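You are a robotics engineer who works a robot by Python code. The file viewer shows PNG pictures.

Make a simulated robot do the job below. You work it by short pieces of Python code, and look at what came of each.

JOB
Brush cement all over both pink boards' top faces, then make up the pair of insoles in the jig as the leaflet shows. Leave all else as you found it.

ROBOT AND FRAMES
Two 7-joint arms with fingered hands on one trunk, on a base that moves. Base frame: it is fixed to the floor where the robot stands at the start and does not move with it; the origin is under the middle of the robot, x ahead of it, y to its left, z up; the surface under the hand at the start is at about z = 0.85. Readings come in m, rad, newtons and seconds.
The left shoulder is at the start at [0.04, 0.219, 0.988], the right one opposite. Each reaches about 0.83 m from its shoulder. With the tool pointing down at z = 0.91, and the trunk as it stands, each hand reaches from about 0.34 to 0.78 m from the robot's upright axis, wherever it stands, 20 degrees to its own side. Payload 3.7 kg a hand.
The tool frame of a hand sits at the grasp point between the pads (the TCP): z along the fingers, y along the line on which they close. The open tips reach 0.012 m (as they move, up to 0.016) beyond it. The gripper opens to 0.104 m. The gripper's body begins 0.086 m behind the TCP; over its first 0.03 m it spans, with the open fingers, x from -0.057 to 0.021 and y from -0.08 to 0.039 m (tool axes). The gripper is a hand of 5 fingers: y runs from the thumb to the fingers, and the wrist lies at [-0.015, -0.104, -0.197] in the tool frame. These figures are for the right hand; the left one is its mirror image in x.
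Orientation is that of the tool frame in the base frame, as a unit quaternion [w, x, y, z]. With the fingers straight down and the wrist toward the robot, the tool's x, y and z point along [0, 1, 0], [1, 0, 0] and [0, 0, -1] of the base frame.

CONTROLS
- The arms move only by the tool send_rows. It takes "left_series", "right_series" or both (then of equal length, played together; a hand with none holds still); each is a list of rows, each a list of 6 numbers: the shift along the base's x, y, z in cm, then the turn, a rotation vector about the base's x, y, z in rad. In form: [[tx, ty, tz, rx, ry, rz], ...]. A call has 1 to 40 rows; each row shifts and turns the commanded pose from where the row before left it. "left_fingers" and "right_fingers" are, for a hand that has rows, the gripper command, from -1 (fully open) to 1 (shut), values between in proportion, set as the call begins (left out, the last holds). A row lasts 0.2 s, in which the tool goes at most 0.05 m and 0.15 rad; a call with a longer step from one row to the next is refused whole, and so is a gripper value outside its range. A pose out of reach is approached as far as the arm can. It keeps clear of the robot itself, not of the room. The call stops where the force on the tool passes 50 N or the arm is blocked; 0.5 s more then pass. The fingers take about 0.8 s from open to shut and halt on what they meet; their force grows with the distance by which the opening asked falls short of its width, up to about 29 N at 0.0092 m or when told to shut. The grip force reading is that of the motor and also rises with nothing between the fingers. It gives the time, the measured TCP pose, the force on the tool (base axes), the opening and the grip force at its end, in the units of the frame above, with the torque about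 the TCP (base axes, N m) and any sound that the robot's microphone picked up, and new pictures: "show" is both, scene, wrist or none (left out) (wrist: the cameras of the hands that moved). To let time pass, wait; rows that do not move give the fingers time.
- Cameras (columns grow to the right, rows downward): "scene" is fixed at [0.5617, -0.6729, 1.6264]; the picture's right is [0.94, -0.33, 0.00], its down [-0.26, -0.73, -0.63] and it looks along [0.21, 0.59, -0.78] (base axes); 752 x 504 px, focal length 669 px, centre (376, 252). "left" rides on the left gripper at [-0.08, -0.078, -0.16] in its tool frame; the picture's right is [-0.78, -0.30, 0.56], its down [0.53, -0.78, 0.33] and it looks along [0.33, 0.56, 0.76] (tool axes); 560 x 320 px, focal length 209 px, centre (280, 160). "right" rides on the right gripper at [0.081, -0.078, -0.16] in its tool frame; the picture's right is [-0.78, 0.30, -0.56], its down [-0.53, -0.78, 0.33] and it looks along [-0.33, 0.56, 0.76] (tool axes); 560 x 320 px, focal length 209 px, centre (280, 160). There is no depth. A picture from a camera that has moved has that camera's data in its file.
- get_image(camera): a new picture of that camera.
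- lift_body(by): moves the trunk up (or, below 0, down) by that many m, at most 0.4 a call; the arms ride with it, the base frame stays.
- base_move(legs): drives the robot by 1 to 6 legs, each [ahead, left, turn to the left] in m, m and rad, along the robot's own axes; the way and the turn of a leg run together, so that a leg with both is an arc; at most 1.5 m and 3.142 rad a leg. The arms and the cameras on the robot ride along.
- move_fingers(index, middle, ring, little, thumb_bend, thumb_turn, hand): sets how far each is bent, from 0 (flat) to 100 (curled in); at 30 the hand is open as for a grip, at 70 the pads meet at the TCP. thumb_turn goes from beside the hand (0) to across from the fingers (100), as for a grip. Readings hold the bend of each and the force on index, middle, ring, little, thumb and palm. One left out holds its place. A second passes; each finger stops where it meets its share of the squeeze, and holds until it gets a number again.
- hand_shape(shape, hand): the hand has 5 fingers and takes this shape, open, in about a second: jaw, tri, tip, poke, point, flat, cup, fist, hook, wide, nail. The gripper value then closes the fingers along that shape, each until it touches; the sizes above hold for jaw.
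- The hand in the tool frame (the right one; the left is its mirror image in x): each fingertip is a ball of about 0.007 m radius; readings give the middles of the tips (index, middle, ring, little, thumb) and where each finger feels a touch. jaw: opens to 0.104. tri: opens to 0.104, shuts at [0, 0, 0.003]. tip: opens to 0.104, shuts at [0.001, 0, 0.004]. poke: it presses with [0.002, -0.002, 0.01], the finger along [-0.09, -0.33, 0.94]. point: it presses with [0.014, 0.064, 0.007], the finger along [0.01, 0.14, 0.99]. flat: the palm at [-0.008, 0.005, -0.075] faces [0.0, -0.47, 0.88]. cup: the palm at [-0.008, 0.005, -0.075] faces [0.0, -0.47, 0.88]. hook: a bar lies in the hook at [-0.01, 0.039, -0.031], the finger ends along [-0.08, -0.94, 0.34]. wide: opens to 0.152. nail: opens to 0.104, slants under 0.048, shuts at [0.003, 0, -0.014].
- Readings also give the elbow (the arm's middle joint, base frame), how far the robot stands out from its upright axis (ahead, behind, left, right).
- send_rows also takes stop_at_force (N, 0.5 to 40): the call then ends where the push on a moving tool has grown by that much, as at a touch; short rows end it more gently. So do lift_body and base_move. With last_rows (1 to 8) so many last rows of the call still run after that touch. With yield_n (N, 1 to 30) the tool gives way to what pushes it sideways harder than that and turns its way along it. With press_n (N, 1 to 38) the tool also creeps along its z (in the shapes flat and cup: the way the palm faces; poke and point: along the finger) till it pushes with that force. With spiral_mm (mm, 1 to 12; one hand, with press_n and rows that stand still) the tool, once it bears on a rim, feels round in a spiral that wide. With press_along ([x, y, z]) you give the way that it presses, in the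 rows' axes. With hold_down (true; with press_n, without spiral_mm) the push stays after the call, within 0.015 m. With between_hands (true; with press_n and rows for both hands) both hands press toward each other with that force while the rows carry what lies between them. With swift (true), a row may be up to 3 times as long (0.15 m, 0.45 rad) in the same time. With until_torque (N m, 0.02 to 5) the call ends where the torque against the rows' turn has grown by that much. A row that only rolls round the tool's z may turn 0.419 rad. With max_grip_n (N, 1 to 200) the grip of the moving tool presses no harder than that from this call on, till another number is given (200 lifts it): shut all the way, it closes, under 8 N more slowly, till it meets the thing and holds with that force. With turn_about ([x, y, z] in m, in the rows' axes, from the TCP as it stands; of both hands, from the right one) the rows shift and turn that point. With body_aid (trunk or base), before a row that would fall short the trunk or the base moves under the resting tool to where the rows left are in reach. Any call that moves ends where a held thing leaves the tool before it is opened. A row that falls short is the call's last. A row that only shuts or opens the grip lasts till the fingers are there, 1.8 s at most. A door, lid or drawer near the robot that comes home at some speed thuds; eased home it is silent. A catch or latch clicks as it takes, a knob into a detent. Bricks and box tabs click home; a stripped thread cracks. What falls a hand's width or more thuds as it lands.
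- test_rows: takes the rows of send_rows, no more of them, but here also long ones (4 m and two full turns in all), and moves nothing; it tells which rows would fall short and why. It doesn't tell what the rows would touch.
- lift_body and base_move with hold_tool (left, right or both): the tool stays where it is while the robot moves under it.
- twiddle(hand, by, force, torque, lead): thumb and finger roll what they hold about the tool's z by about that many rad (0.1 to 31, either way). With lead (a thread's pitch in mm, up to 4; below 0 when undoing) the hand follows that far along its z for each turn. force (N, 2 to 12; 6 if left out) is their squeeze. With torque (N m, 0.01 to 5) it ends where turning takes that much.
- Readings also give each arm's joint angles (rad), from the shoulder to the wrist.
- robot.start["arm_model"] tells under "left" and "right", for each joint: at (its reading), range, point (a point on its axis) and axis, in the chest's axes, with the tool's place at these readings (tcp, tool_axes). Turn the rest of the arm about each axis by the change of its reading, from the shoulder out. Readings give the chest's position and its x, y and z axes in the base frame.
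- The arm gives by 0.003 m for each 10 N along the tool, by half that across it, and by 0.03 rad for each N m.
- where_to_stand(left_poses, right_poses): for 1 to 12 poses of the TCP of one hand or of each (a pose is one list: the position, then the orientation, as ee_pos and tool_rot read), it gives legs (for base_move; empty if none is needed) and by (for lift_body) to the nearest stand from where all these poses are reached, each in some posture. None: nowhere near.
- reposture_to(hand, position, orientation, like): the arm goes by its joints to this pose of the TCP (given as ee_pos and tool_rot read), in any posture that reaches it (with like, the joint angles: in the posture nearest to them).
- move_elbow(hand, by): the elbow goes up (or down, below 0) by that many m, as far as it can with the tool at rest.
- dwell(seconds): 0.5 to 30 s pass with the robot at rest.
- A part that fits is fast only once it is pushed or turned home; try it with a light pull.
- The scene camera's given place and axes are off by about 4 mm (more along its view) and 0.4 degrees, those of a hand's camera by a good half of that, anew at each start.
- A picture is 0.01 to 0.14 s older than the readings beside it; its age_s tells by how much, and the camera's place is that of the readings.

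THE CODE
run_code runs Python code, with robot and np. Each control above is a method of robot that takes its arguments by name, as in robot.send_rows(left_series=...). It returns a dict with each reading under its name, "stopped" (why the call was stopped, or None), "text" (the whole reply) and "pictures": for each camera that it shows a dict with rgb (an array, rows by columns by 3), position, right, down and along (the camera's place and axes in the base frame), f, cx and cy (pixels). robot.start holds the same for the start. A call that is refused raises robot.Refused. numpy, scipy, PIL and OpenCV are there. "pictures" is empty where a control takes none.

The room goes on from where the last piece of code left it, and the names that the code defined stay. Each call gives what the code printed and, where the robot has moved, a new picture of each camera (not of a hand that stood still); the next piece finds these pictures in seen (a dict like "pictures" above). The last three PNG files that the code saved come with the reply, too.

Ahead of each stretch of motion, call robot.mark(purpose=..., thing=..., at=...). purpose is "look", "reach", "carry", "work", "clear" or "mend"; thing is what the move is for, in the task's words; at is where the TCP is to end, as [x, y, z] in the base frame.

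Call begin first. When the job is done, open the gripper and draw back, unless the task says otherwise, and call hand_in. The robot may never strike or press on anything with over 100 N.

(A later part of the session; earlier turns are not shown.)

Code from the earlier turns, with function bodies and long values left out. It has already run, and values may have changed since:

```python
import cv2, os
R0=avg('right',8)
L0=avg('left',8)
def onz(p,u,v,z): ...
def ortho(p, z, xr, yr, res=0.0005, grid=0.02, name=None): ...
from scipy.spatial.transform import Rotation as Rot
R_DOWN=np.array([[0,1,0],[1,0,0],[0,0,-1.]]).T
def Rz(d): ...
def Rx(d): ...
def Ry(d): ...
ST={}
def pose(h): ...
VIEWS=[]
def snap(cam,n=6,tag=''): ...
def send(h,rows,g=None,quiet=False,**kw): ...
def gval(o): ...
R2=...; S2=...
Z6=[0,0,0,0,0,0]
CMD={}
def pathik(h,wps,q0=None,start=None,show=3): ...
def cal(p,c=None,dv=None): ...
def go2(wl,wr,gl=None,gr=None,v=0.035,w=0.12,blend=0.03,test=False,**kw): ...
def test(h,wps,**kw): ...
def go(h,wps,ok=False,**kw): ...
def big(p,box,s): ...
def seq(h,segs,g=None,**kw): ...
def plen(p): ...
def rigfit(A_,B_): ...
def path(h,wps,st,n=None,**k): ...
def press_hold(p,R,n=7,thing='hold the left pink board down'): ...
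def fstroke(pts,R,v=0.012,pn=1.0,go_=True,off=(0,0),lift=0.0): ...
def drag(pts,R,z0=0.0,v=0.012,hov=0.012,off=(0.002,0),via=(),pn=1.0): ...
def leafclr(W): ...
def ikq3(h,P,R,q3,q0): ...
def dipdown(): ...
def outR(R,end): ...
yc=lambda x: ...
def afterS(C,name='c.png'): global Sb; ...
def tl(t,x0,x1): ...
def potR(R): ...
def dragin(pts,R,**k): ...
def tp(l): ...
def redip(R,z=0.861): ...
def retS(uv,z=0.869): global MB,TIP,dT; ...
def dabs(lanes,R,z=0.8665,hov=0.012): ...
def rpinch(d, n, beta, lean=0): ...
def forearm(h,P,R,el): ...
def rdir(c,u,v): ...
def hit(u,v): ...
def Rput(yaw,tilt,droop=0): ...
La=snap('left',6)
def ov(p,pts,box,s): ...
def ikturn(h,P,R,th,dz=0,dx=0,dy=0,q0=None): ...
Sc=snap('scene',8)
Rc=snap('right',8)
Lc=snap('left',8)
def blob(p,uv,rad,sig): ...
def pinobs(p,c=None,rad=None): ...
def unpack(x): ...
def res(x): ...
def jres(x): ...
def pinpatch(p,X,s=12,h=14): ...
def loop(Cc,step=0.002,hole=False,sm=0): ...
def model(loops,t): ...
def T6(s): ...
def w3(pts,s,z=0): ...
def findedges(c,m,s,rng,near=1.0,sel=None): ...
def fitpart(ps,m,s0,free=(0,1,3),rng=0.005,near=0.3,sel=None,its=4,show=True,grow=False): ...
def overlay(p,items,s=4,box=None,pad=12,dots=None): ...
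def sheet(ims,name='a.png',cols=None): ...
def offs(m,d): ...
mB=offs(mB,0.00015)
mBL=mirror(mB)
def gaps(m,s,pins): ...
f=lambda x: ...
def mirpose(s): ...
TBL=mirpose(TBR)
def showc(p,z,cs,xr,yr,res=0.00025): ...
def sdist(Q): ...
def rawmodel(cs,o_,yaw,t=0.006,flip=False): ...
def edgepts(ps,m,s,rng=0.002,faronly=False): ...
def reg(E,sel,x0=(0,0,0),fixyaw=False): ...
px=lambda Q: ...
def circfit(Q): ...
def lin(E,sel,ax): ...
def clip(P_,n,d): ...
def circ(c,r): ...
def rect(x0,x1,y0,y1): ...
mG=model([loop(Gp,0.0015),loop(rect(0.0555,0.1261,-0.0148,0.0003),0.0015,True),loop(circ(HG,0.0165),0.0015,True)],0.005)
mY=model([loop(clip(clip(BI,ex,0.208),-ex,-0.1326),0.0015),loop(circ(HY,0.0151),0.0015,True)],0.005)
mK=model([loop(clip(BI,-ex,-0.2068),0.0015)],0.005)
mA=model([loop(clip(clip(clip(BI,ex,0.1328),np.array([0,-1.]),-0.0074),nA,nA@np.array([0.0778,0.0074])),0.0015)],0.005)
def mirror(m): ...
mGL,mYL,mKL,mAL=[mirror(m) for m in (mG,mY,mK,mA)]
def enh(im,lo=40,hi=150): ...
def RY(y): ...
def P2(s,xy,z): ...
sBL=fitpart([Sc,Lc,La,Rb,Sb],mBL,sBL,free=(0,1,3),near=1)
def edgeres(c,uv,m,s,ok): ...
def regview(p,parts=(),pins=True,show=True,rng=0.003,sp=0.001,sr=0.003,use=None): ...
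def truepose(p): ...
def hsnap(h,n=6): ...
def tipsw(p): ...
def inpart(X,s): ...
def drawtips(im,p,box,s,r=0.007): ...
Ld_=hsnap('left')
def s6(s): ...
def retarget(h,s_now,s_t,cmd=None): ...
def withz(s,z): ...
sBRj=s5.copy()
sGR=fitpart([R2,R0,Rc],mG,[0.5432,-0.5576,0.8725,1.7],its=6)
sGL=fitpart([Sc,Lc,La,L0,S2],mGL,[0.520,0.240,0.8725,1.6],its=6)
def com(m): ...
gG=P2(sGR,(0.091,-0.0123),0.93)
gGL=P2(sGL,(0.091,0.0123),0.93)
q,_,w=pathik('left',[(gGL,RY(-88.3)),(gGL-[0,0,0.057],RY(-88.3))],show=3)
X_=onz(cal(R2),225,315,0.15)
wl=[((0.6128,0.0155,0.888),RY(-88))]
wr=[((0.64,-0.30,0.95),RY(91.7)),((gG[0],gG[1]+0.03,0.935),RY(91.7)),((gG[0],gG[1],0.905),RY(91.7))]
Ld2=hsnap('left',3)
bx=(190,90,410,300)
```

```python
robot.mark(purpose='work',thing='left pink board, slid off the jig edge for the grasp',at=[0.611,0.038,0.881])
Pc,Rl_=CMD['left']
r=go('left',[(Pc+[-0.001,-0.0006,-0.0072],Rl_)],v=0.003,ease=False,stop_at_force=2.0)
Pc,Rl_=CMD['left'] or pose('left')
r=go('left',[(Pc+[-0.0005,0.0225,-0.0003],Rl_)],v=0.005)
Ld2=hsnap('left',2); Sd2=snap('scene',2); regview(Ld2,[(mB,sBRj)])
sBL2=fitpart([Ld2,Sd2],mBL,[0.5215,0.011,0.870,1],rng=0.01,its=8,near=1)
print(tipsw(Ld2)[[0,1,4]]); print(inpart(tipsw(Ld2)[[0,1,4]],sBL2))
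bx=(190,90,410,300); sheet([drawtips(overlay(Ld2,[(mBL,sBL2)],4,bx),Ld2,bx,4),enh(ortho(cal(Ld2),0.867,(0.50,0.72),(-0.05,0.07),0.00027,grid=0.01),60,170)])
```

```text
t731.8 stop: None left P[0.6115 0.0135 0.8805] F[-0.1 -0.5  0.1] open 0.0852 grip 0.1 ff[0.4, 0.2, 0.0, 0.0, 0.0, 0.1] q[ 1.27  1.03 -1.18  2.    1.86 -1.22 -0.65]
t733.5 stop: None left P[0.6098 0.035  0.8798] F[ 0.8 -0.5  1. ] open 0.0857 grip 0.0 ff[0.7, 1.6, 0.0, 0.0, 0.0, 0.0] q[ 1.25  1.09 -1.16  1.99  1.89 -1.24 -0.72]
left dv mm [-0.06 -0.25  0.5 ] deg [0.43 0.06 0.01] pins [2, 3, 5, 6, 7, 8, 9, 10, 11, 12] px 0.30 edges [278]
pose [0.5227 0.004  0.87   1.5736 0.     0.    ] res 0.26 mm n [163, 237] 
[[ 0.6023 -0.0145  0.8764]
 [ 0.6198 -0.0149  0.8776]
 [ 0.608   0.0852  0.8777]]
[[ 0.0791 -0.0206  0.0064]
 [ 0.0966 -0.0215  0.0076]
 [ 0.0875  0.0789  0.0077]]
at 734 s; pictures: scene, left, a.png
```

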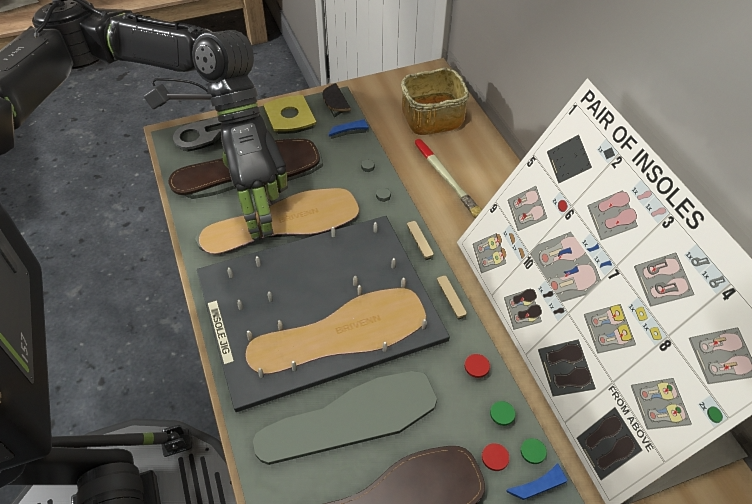

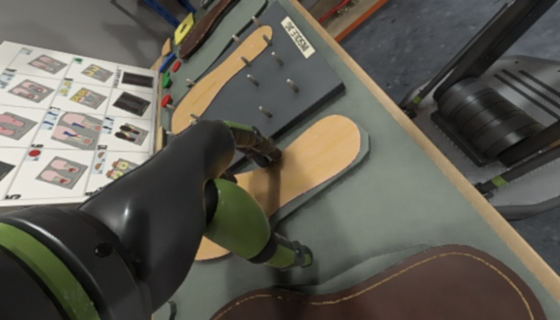

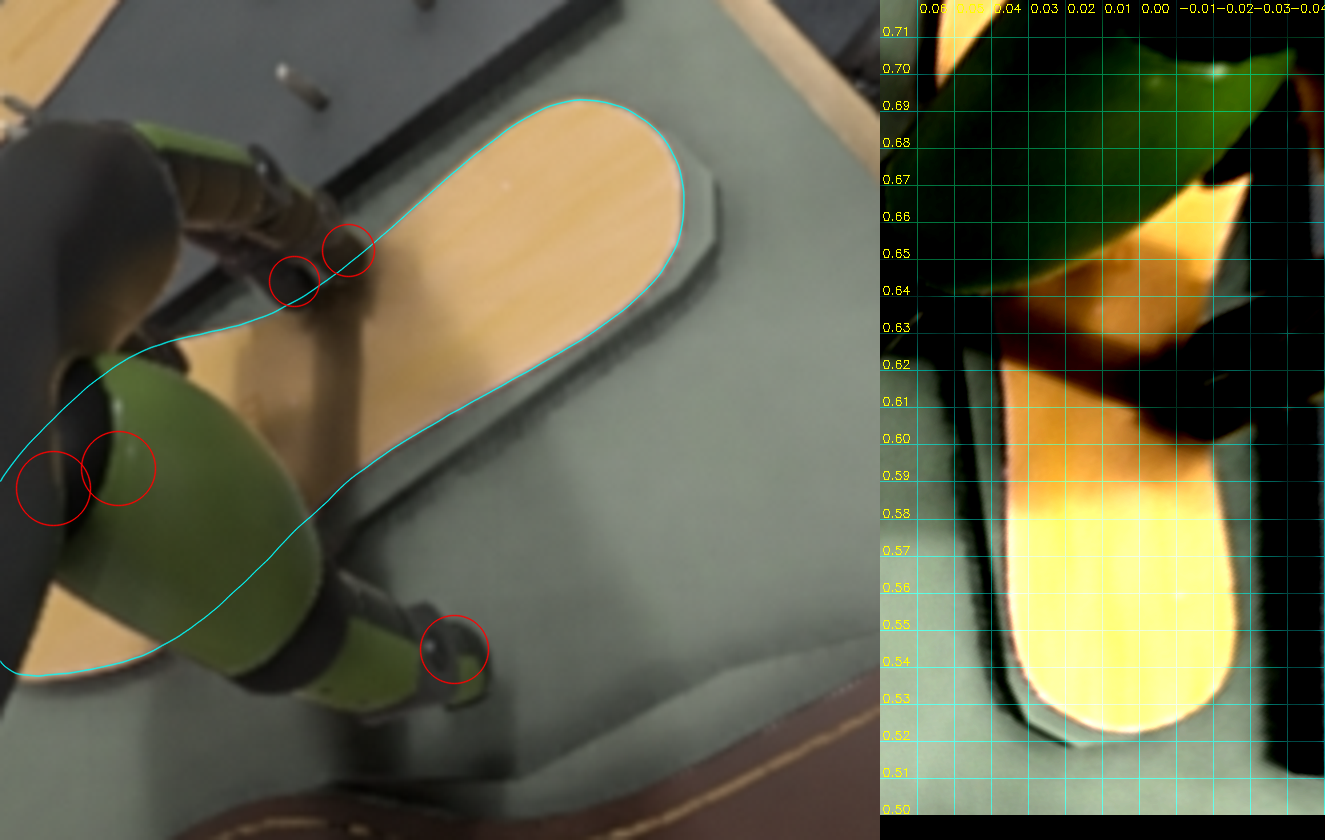

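```python
robot.mark(purpose='reach',thing='left pink board',at=[0.613,0.0215,0.8725])
Pc,Rl_=CMD['left']; print(Pc)
tg=np.array([Pc[0]+0.002,0.0215,0.8722])
r=go('left',[(Pc+[0,0,0.003],Rl_),(np.r_[tg[:2],0.8835],Rl_),(np.r_[tg[:2],0.879],Rl_)],v=0.005,blend=0.002,quiet=True)
r=go('left',[(tg,Rl_)],g=gval(0.081),v=0.003,ease=False,stop_at_force=2.0)
Ld2=hsnap('left',2); regview(Ld2,[(mB,sBRj)])
sBL2=fitpart([Ld2],mBL,sBL2,rng=0.004,near=1)
print(tipsw(Ld2)[[0,1,4]]); print(inpart(tipsw(Ld2)[[0,1,4]],sBL2))
bx=(190,90,410,300); sheet([drawtips(overlay(Ld2,[(mBL,sBL2)],4,bx),Ld2,bx,4)])
```

```text
[0.6113 0.0374 0.8805]
t736.3 stop: None left P[0.6134 0.0201 0.8718] F[-0.1  0.4 -0.2] open 0.0800 grip 0.0 ff[0.1, 0.0, 0.0, 0.1, 0.1, 0.0] q[ 1.24  1.04 -1.18  1.99  1.85 -1.22 -0.68]
left dv mm [ 0.52 -1.36  0.7 ] deg [ 0.31  0.11 -0.01] pins [2, 3, 6, 7, 8, 9, 10, 11, 12] px 0.29 edges [277]
pose [0.5227 0.0061 0.87   1.4536 0.     0.    ] res 0.12 mm n [182] 
[[ 0.6067 -0.0294  0.8687]
 [ 0.6231 -0.0288  0.8682]
 [ 0.6131  0.0665  0.8699]]
[[ 0.083  -0.0376 -0.0013]
 [ 0.0995 -0.0373 -0.0018]
 [ 0.0919  0.0581 -0.0001]]
at 736 s; pictures: scene, left, a.png
```

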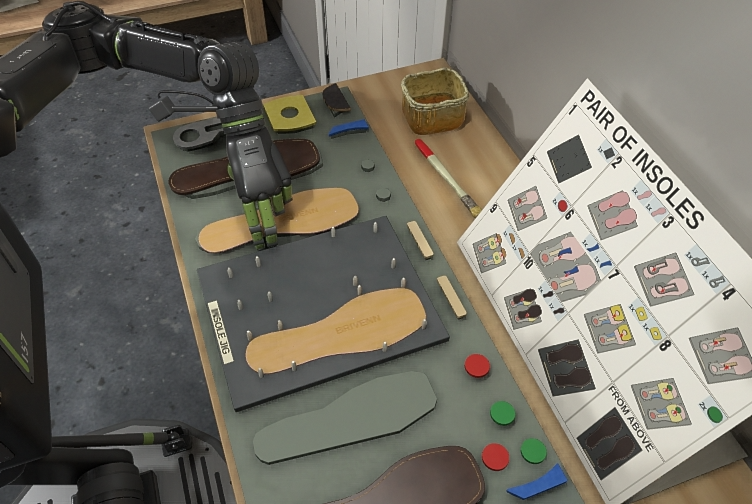

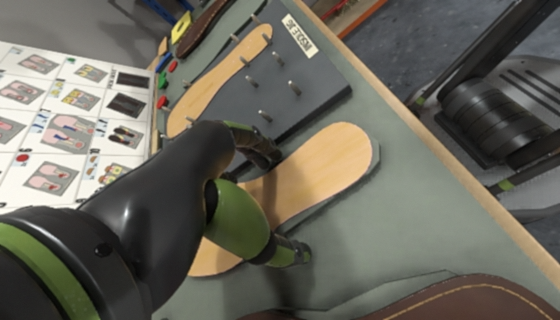

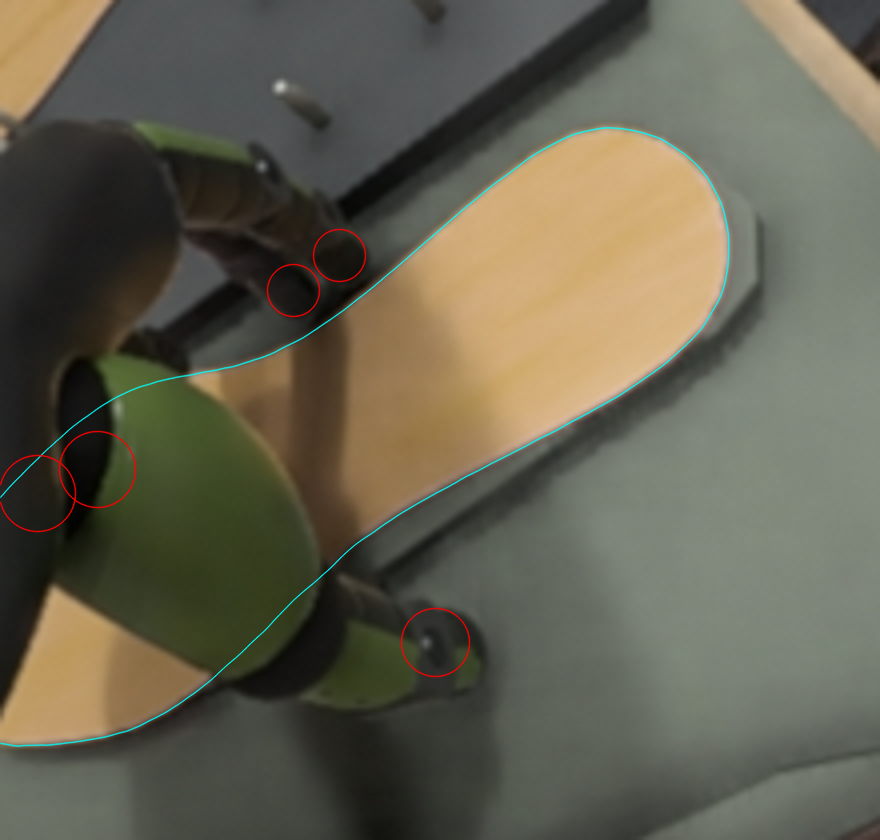

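```python
Pc,Rl_=CMD['left']
r=go('left',[(Pc+[0,0,-0.0011],Rx(-1.4)@Rl_)],g=1.0,post=4,max_grip_n=7.5)
print(ST['left_fingertips'],r.get('left_touch'))
Ld2=hsnap('left',1); regview(Ld2,[(mB,sBRj)])
sBL2=fitpart([Ld2],mBL,sBL2+[0,0.006,0,0,0,0],rng=0.008,its=6,near=1)
print(inpart(tipsw(Ld2)[[0,1,4]],sBL2))
bx=(190,90,410,300); sheet([drawtips(overlay(Ld2,[(mBL,sBL2)],4,bx),Ld2,bx,4)])
```

```text
t738.0 stop: None left P[0.6132 0.0183 0.8713] F[ 0.  -2.1  4. ] open 0.0516 grip 8.2 ff[3.3, 3.0, 0.0, 0.0, 5.6, 0.0] q[ 1.23  1.05 -1.17  1.98  1.87 -1.2  -0.7 ]
[[-0.0089, 0.0309, 0.004], [0.0079, 0.0349, 0.0037], [0.0246, -0.0073, -0.0589], [0.0363, -0.0078, -0.0655], [-0.0001, -0.0343, 0.0029]] [[-0.0097, 0.0259, 0.0053], [0.01, 0.0291, 0.0056], None, None, [-0.0019, -0.0312, 0.0086]]
left dv mm [ 0.41 -0.67  0.7 ] deg [0.39 0.14 0.01] pins [2, 3, 5, 6, 7, 8, 9, 10, 12, 14, 15] px 0.32 edges [275]
pose [ 0.5229  0.0175  0.87   -1.479   0.      0.    ] res 0.17 mm n [176] 
[[ 0.0836 -0.0289 -0.0016]
 [ 0.1006 -0.0319 -0.0013]
 [ 0.0886  0.0367 -0.0013]]
at 738 s; pictures: scene, left, a.png
```

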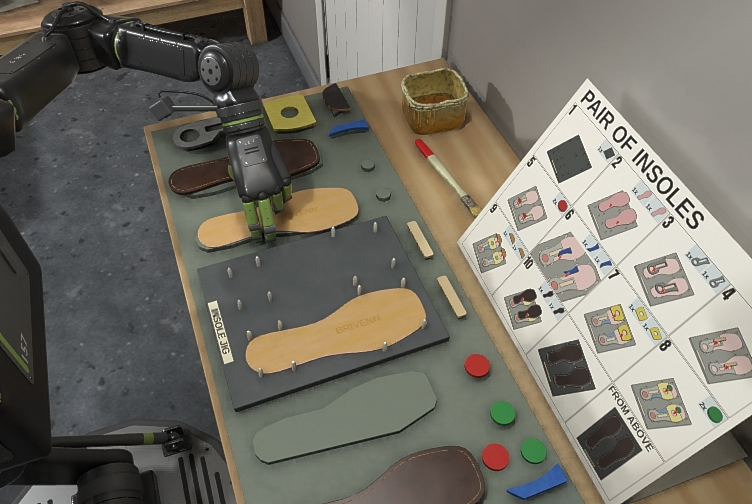

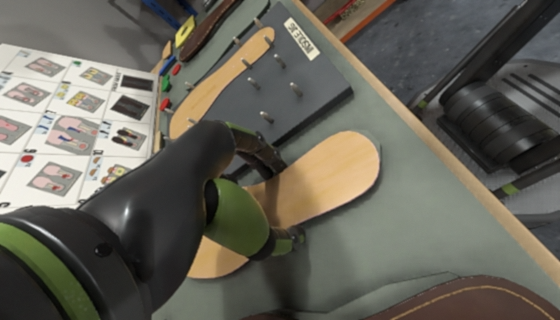

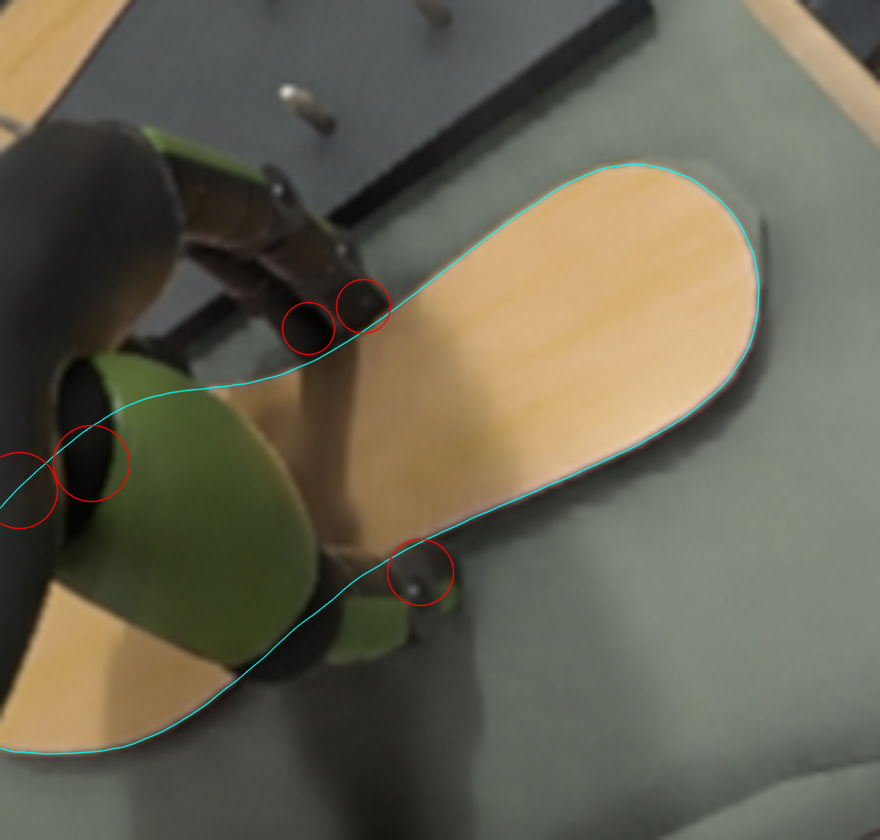

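```python
Sd2=snap('scene',3); Ld3=hsnap('left',3); Ld3['dv']=Ld2['dv']
def orth2(p,z,xr,yr,res,items=(),lo=0,hi=255,grid=0.01):
    im=np.ascontiguousarray(enh(ortho(cal(p),z,xr,yr,res,grid=grid),lo,hi))
    for m,s in items:
        for pl in m['polys']:
            c_=w3(pl,s6(s)); cv2.polylines(im,[np.round(np.c_[(yr[1]-c_[:,1])/res,(xr[1]-c_[:,0])/res]*8).astype(np.int32)],True,(255,0,255),1,cv2.LINE_AA,3)
    return im
sheet([orth2(Sd2,0.867,(0.51,0.71),(-0.045,0.06),0.00022,[(mBL,sBL2)],20,150),orth2(Sd2,0.8585,(0.51,0.71),(-0.045,0.06),0.00022,[],20,150),orth2(Ld3,0.867,(0.51,0.71),(-0.045,0.06),0.00022,[(mBL,sBL2)],30,170)])
```

```text
at 738 s; pictures: a.png
```

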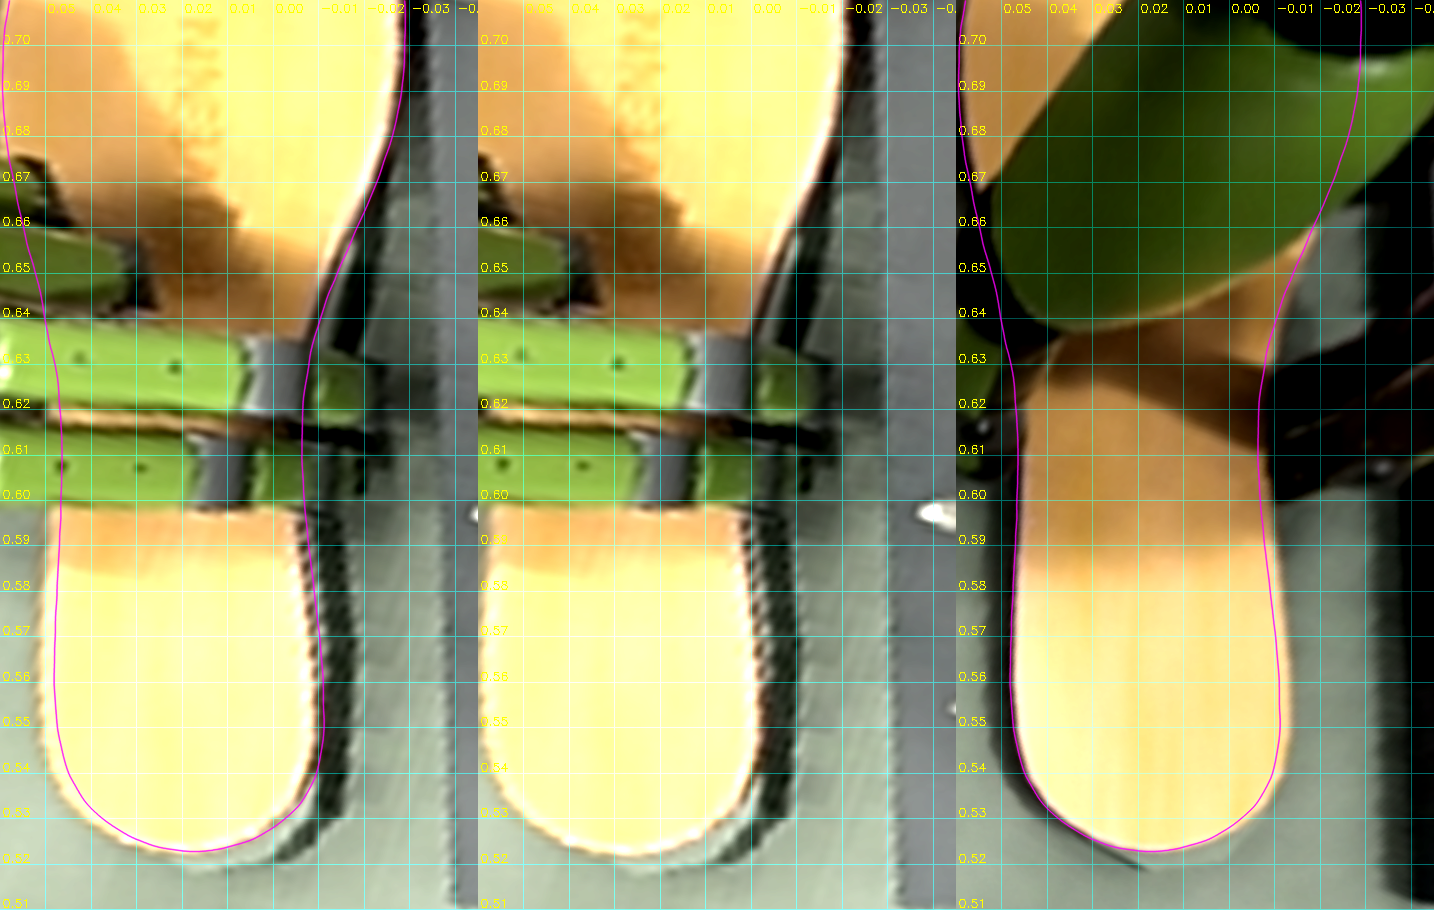

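```python
robot.mark(purpose='mend',thing='left pink board, pinched where the rest is narrower',at=[0.601,0.0195,0.8715])
Pc,Rl_=CMD['left']
tg=Pc+[-0.0125,-0.0025,0.0004]; Rn=Rz(0.5)@Rl_
r=go('left',[(Pc+[0,-0.001,0.001],Rl_),(tg+[0,0,0.0008],Rn),(tg,Rn)],g=gval(0.066),v=0.005,blend=0.001,pre=1)
r=send('left',[Z6]*3,1.0,max_grip_n=7.5)
print(ST['left_fingertips'],r.get('left_touch'))
Ld2=hsnap('left',1); regview(Ld2,[(mB,sBRj)])
sBL2=fitpart([Ld2],mBL,sBL2,rng=0.008,its=6,near=1)
print(inpart(tipsw(Ld2)[[0,1,4]],sBL2))
bx=(190,90,410,300); sheet([drawtips(overlay(Ld2,[(mBL,sBL2)],4,bx),Ld2,bx,4)])
```

```text
t740.9 stop: None left P[0.6008 0.0187 0.8711] F[0.9 0.6 2. ] open 0.0664 grip 0.1 ff[0.1, 0.0, 0.0, 0.0, 1.8, 0.0] q[ 1.22  1.08 -1.16  2.04  1.86 -1.18 -0.66]
t742.6 stop: None left P[0.6001 0.0167 0.8715] F[ 0.7 -0.8  3. ] open 0.0478 grip 7.6 ff[2.9, 4.2, 0.0, 0.1, 7.7, 0.0] q[ 1.22  1.07 -1.16  2.04  1.85 -1.19 -0.66]
[[-0.009, 0.0309, 0.0038], [0.0096, 0.0293, 0.0039], [0.0246, -0.0063, -0.0605], [0.036, -0.0073, -0.0655], [0.0004, -0.0332, 0.0034]] [[-0.0097, 0.0258, 0.0038], [0.0088, 0.0252, 0.0033], None, None, [-0.0014, -0.0303, 0.0069]]
left dv mm [-0.5  -1.17  0.23] deg [ 0.35  0.08 -0.06] pins [2, 3, 6, 7, 8, 9, 10, 11, 12, 15] px 0.30 edges [269]
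pose [ 0.5226  0.0145  0.87   -0.0861  0.      0.    ] res 0.16 mm n [164] 
[[ 0.0692 -0.0302 -0.0018]
 [ 0.0877 -0.0278 -0.0019]
 [ 0.076   0.0343 -0.002 ]]
at 743 s; pictures: scene, left, a.png
```

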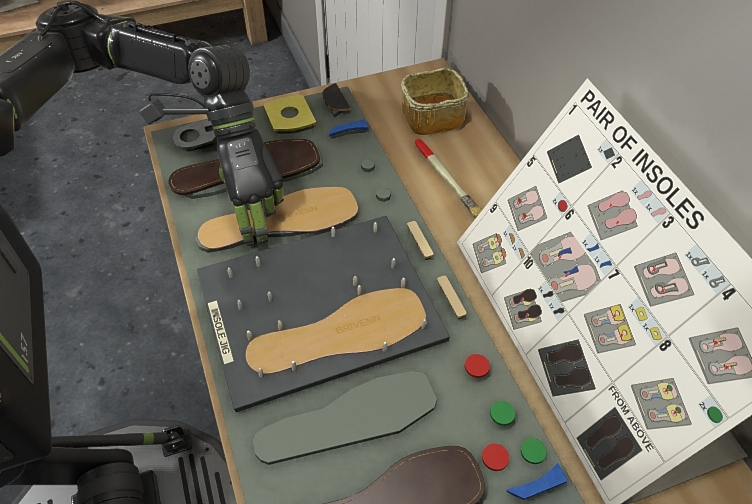

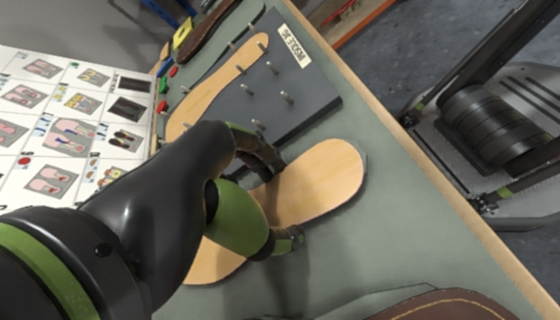

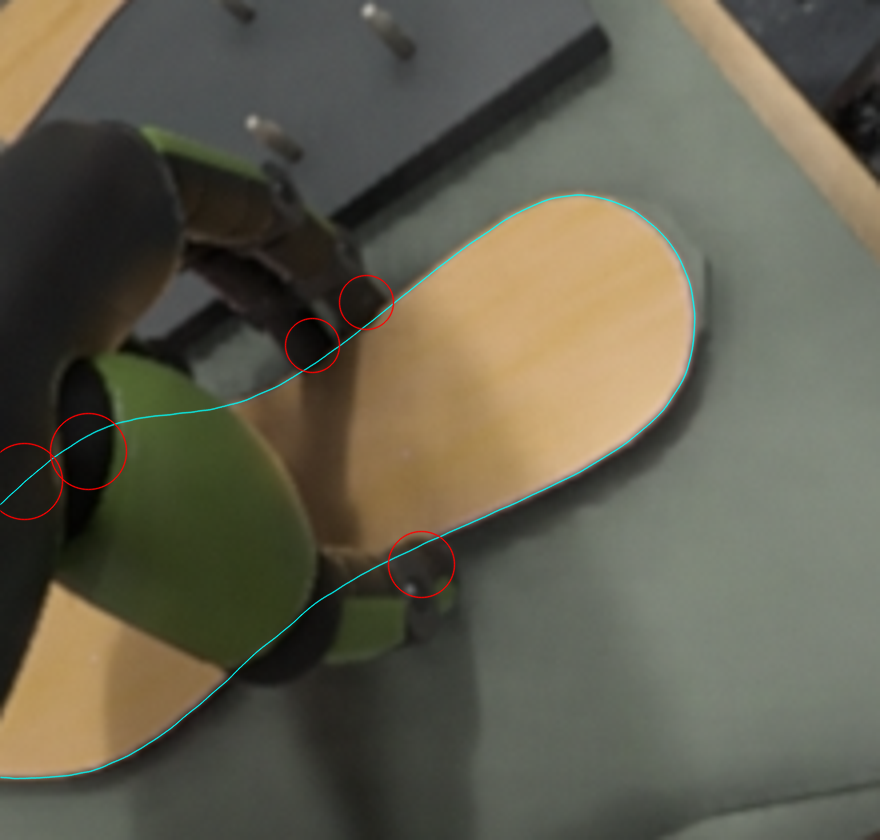

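```python
Pm,Rm=pose('left')
sg=s6(sBL2); st_=withz(TBL,0.9035); st_[4]=-4.0; st_[2]-=0.078*np.radians(4.0)-0.002
Pt,Rt=retarget('left',sg,st_,cmd=(Pm,Rm))
print(Pt,Rot.from_matrix(Rt@R_DOWN.T).as_euler('ZYX',degrees=True))
robot.mark(purpose='carry',thing='left pink board into the jig',at=[float(x) for x in Pt])
Pc,Rl_=CMD['left']
r=seq('left',[([(Pc+[0,0,0.009],Rl_)],dict(v=0.0045,ease=False)),([(Pc+[0,0,0.042],Ry(-2)@Rl_),(Pt+[0,0.012,0.005],Rt),(Pt,Rt)],dict(v=0.022,blend=0.012))])
print(ST['left_fingertips'],r.get('left_touch'))
```

```text
[ 0.6204 -0.1     0.907 ] [-86.0114  -1.0822   4.0935]
t745.8 stop: None left P[ 0.6206 -0.0996  0.9062] F[-1.1  0.2 -0.2] open 0.0456 grip 7.5 ff[2.0, 4.5, 0.0, 0.0, 6.8, 0.0] q[ 1.36  0.72 -1.22  2.02  1.62 -1.17 -0.28]
[[-0.0098, 0.0306, 0.004], [0.0093, 0.0288, 0.0047], [0.0255, -0.0038, -0.0653], [0.0371, -0.0063, -0.0717], [0.0007, -0.033, 0.0032]] [[-0.0096, 0.0264, 0.0008], [0.0087, 0.0236, 0.004], None, None, [0.0002, -0.0279, 0.0032]]
at 746 s; pictures: scene, left
```

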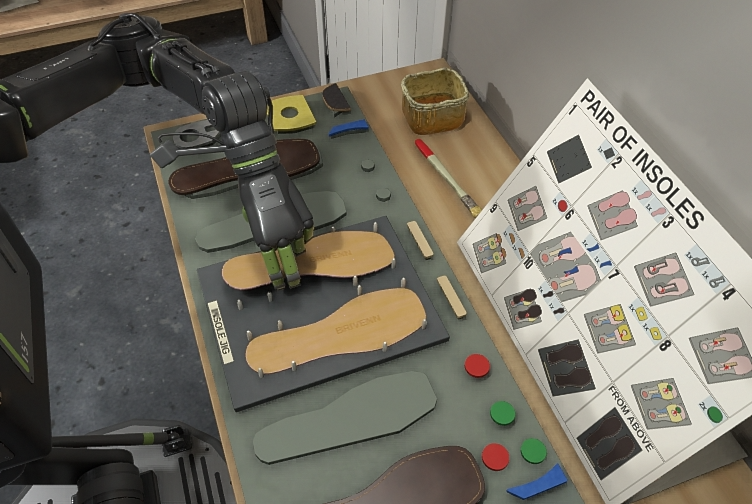

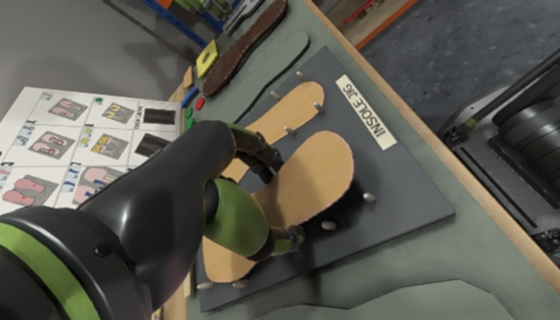

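```python
def fromseen(cam):
    p=dict(seen[cam]); p['cam']=cam; p['rgb']=np.asarray(p['rgb']).astype(float)
    if cam!='scene': p['tcp'],p['R']=pose(cam); p['tips']=np.array(ST[cam+'_fingertips'])
    return p
Lh=fromseen('left'); Sh=fromseen('scene'); regview(Lh,[(mB,sBRj)])
best=None
for pit,yw in((4,1.7),(8,0),(8,-3)):
    s0=withz(TBL,0.9035+0.078*np.radians(pit)); s0[4]=pit; s0[3]=yw; s0[1]+=0.078*np.radians(1.7-yw)
    s5=fitpart([Lh,Sh],mBL,s0,free=(0,1,2,3,4,5),near=0.5,its=7,rng=0.008)
    n_=sum(int(e[2].sum()) for e in fitpart.E)
    if best is None or n_>best[0]: best=(n_,s5)
s5=best[1]; print(inpart(tipsw(Lh)[[0,1,4]],s5),w3(np.array([[0.24,0]]),s5))
bx=(180,110,400,300); sheet([drawtips(overlay(Lh,[(mBL,s5)],3.2,bx),Lh,bx,3.2),overlay(Sh,[(mBL,s5)],700)])
```

```text
left dv mm [ 0.82 -1.12 -0.46] deg [ 0.16 -0.04  0.03] pins [0, 1, 3, 10, 11, 14, 15] px 0.09 edges [141]
pose [ 0.544  -0.1061  0.9185  1.9325  9.9853 -1.8253] res 0.23 mm n [184, 234] 
pose [ 0.544  -0.1061  0.9185  1.9325  9.9853 -1.8253] res 0.23 mm n [184, 234] 
pose [ 0.544  -0.1061  0.9185  1.9325  9.9853 -1.8253] res 0.23 mm n [184, 234] 
[[ 0.071  -0.028  -0.0057]
 [ 0.0897 -0.0257 -0.0016]
 [ 0.079   0.0358 -0.0015]] [[ 0.7802 -0.0981  0.8769]]
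at 746 s; pictures: a.png
```

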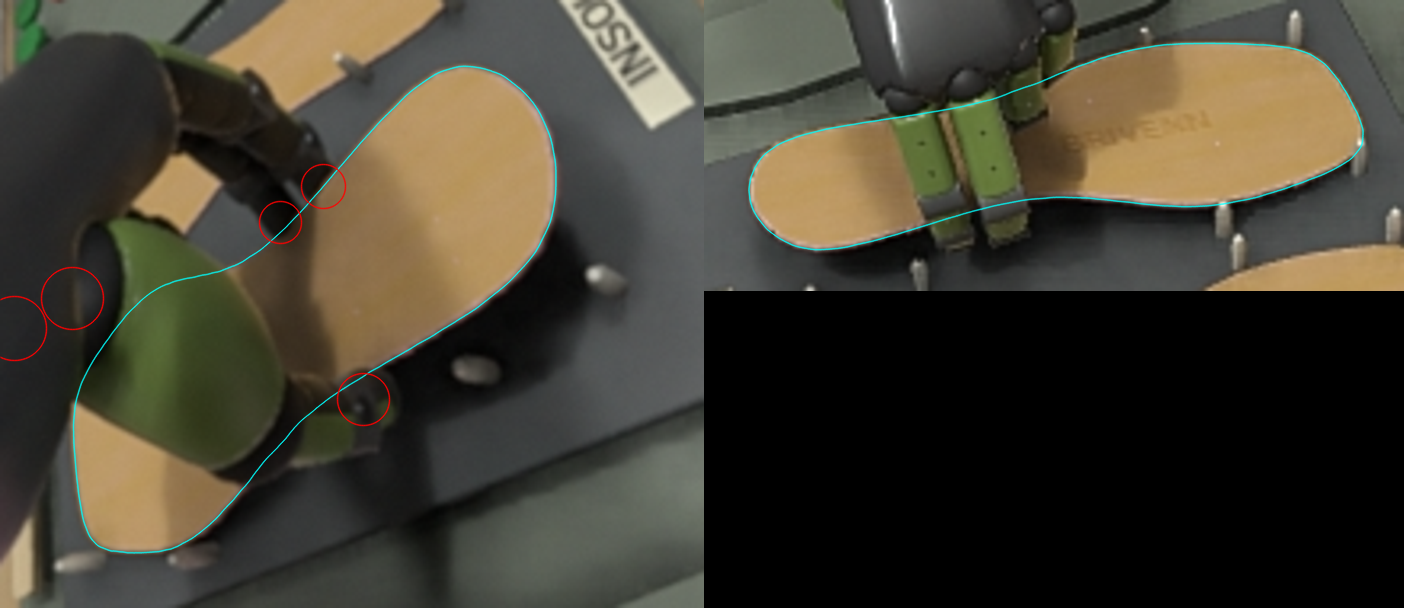

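```python
Pc,Rl_=CMD['left']; Rn=Rz(-0.25)@Rl_
tg=Pc+[0.0004,0.0014,-0.0225]
robot.mark(purpose='carry',thing='left pink board into the jig',at=[float(x) for x in tg])
r=go('left',[(Pc+[0.0004,0.0014,-0.004],Rn),(tg,Rn)],v=0.004,ease=False,blend=0.001,stop_at_force=3.0)
print(ST['left_fingertips'],r.get('left_touch'))
Lh=hsnap('left',1); Sh=snap('scene',1); regview(Lh,[(mB,sBRj)])
s0=withz(TBL,0.886); s0[4]=2.5
s5=fitpart([Lh,Sh],mBL,s0,free=(0,1,2,3,4,5),near=0.5,its=7,rng=0.008); print(TBL)
print(inpart(tipsw(Lh)[[0,1,4]],s5),w3(np.array([[0.24,0]]),s5))
bx=(180,110,400,300); sheet([drawtips(overlay(Lh,[(mBL,s5)],3.2,bx),Lh,bx,3.2),overlay(Sh,[(mBL,s5)],700)])
```

```text
t747.7 stop: stopped in row 6 (left hand): the force on the tool changed by as much as was asked; the commanded pose now lies on the row's line, as far along as the tool got left P[ 0.621  -0.1     0.8855] F[ 0.3 -1.   0.4] open 0.0456 grip 7.5 ff[2.7, 4.5, 0.1, 0.1, 7.8, 0.0] q[ 1.31  0.73 -1.24  2.02  1.58 -1.14 -0.3 ]
[[-0.0098, 0.0306, 0.004], [0.0093, 0.0288, 0.0047], [0.0255, -0.0038, -0.0653], [0.0371, -0.0063, -0.0717], [0.0007, -0.033, 0.0032]] [[-0.0088, 0.0257, 0.0009], [0.0085, 0.0255, 0.0036], None, None, [0.0006, -0.0291, 0.0041]]
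left dv mm [-0.23 -0.9  -1.16] deg [ 0.18 -0.02  0.  ] pins [0, 1, 2, 3, 6, 7, 10, 11, 14, 15] px 0.17 edges [142]
pose [ 0.5434 -0.1045  0.8895  1.8444  2.9944 -2.1001] res 0.16 mm n [171, 224] 
[ 0.5433 -0.1045  0.875   1.6815]
[[ 0.0694 -0.0296 -0.007 ]
 [ 0.0883 -0.0273 -0.0053]
 [ 0.0776  0.0342 -0.0034]] [[ 0.783  -0.0968  0.877 ]]
at 748 s; pictures: scene, left, a.png
```

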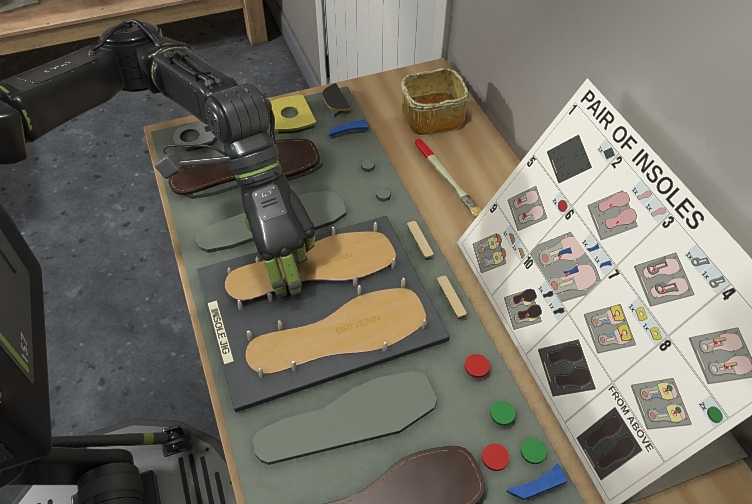

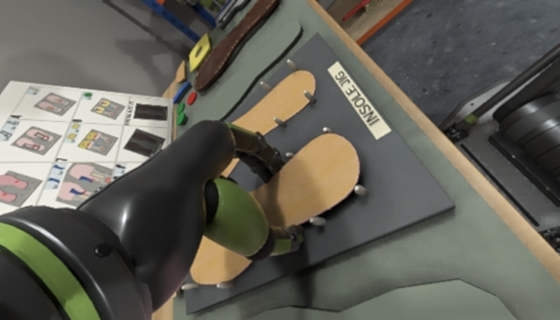

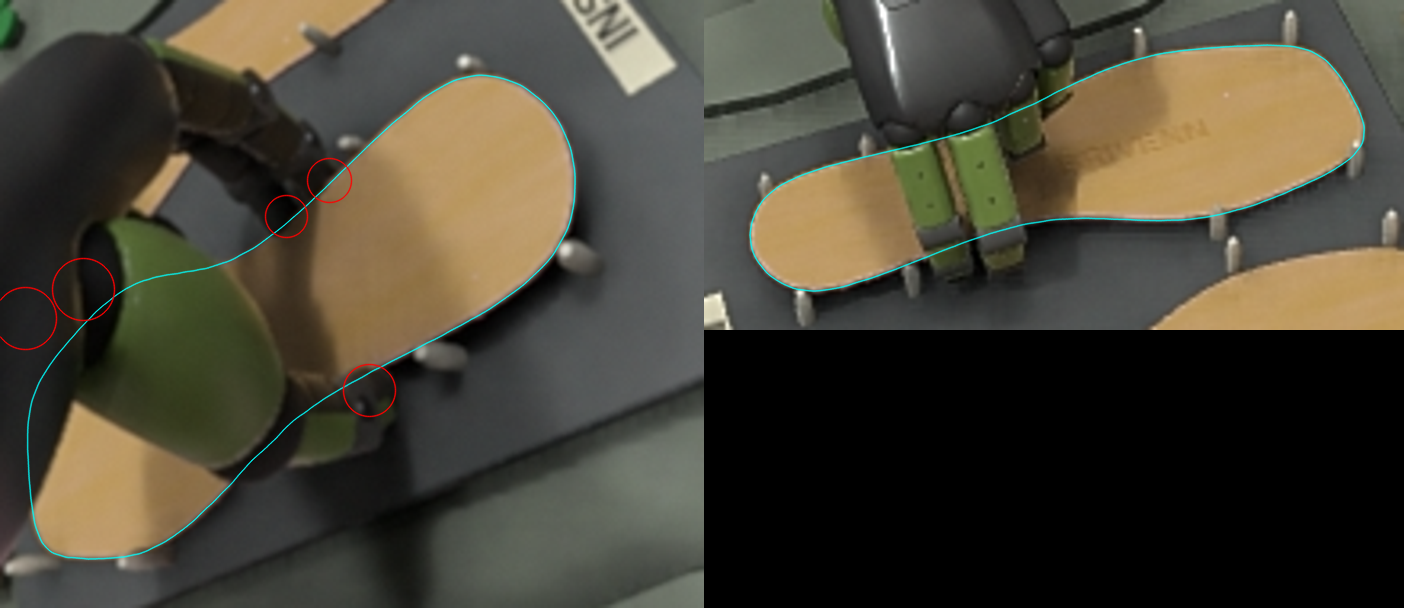

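```python
robot.mark(purpose='clear',thing='left pink board',at=[0.623,-0.1,0.92])
P_,R_=pose('left'); CMD['left']=None
r=send('left',[[0,0,0.07,0,0,0],Z6,Z6],gval(0.066),max_grip_n=200)
P_,R_=pose('left')
r=go('left',[(P_+[0.002,0,0.035],RY(-88.3))],v=0.015)
Lh=hsnap('left',3); Sh=snap('scene',3); regview(Lh,[(mB,sBRj)])
s5=fitpart([Lh,Sh],mBL,withz(TBL,0.876),free=(0,1,2,3,4,5),near=0.5,its=6,rng=0.004); print(TBL)
bx=(180,90,420,300); sheet([drawtips(overlay(Lh,[(mBL,s5)],3.0,bx),Lh,bx,3.0),overlay(Sh,[(mBL,s5)],700)])
```

```text
t749.4 stop: None left P[ 0.621  -0.0999  0.8862] F[ 0.3  0.5 -1.1] open 0.0680 grip 0.1 ff[0.0, 0.1, 0.0, 0.0, 0.1, 0.1] q[ 1.32  0.73 -1.23  2.02  1.58 -1.14 -0.3 ]
t750.6 stop: None left P[ 0.6222 -0.0989  0.9231] F[-0.5 -0.4 -0.3] open 0.0680 grip 0.0 ff[0.0, 0.1, 0.0, 0.0, 0.0, 0.1] q[ 1.39  0.69 -1.19  1.93  1.74 -1.26 -0.35]
left dv mm [ 0.7  -0.7  -0.86] deg [ 0.08 -0.05 -0.07] pins [0, 1, 2, 3, 6, 7, 10, 11, 14, 15] px 0.15 edges [60]
pose [ 0.5431 -0.1047  0.8759  1.8961 -0.0427 -0.0615] res 0.13 mm n [210, 249] 
[ 0.5433 -0.1045  0.875   1.6815]
at 751 s; pictures: scene, left, a.png
```

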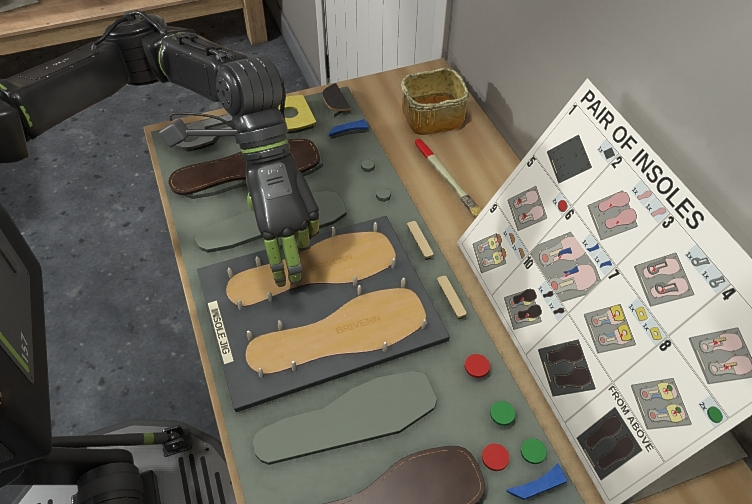

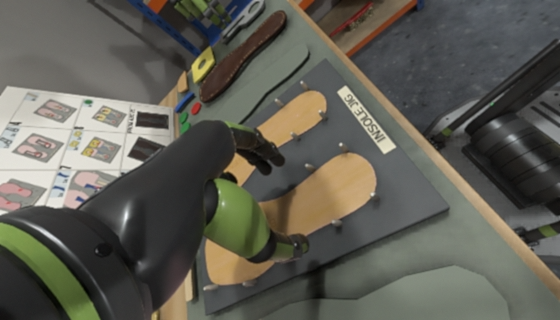

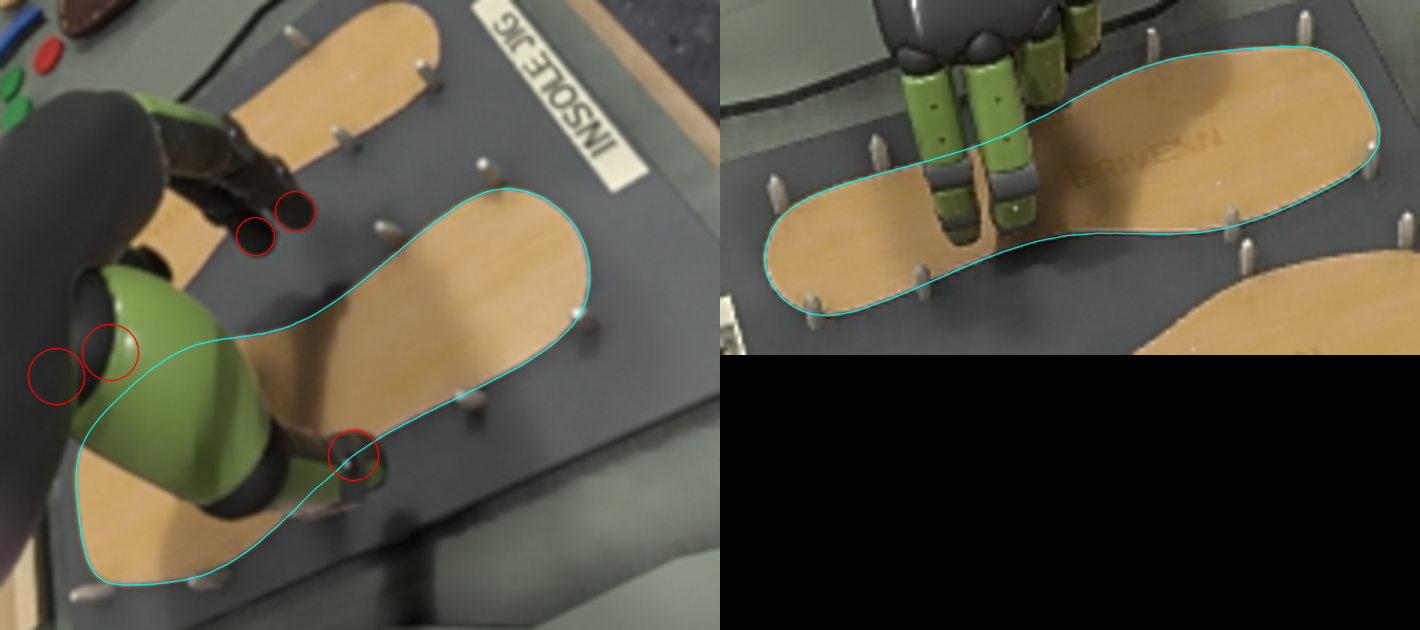

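```python
sBLj=s5.copy(); sBLj[4:]=0; sBLj[2]=0.876
Rg=hsnap('right',4); regview(Rg,[(mB,sBRj)]); s1=fitpart([Rg],mG,sGR,its=6); s1=fitpart([Rg,R2,R0,Rc],mG,sGR,free=(0,1,2,3),its=6); regview(Rg,[(mB,sBRj),(mG,sGR)])
print(inpart(tipsw(Rg)[[0,1,4]],sGR))
bx=(165,120,345,270); sheet([drawtips(overlay(Rg,[(mG,sGR)],4.5,bx),Rg,bx,4.5),orth2(Rg,0.867,(0.53,0.69),(-0.61,-0.51),0.00025,[(mG,sGR)],30,170)])
sheet([orth2(p_,0.867,(0.51,0.67),(0.20,0.30),0.00025,[(mGL,sGL)],30,170) for p_ in (L0,Lc,Sc)],'b.png')
```

```text
right dv mm [-0.19  1.46  6.75] deg [-1.11  0.05  0.04] pins [4, 8, 14] px 0.21 edges [280]
pose [ 0.544  -0.5539  0.8725  1.6253  0.      0.    ] res 0.26 mm n [357] 
pose [ 0.5432 -0.5573  0.8723  1.6411  0.      0.    ] res 0.25 mm n [246, 402, 143, 147] 
right dv mm [-1.21 -0.53  2.38] deg [-0.37  0.05 -0.04] pins [4, 8, 14] px 0.35 edges [215, 360]
[[ 0.0829  0.0228  0.0312]
 [ 0.1001  0.0221  0.0304]
 [ 0.0899 -0.0508  0.0325]]
at 751 s; pictures: a.png, b.png
```

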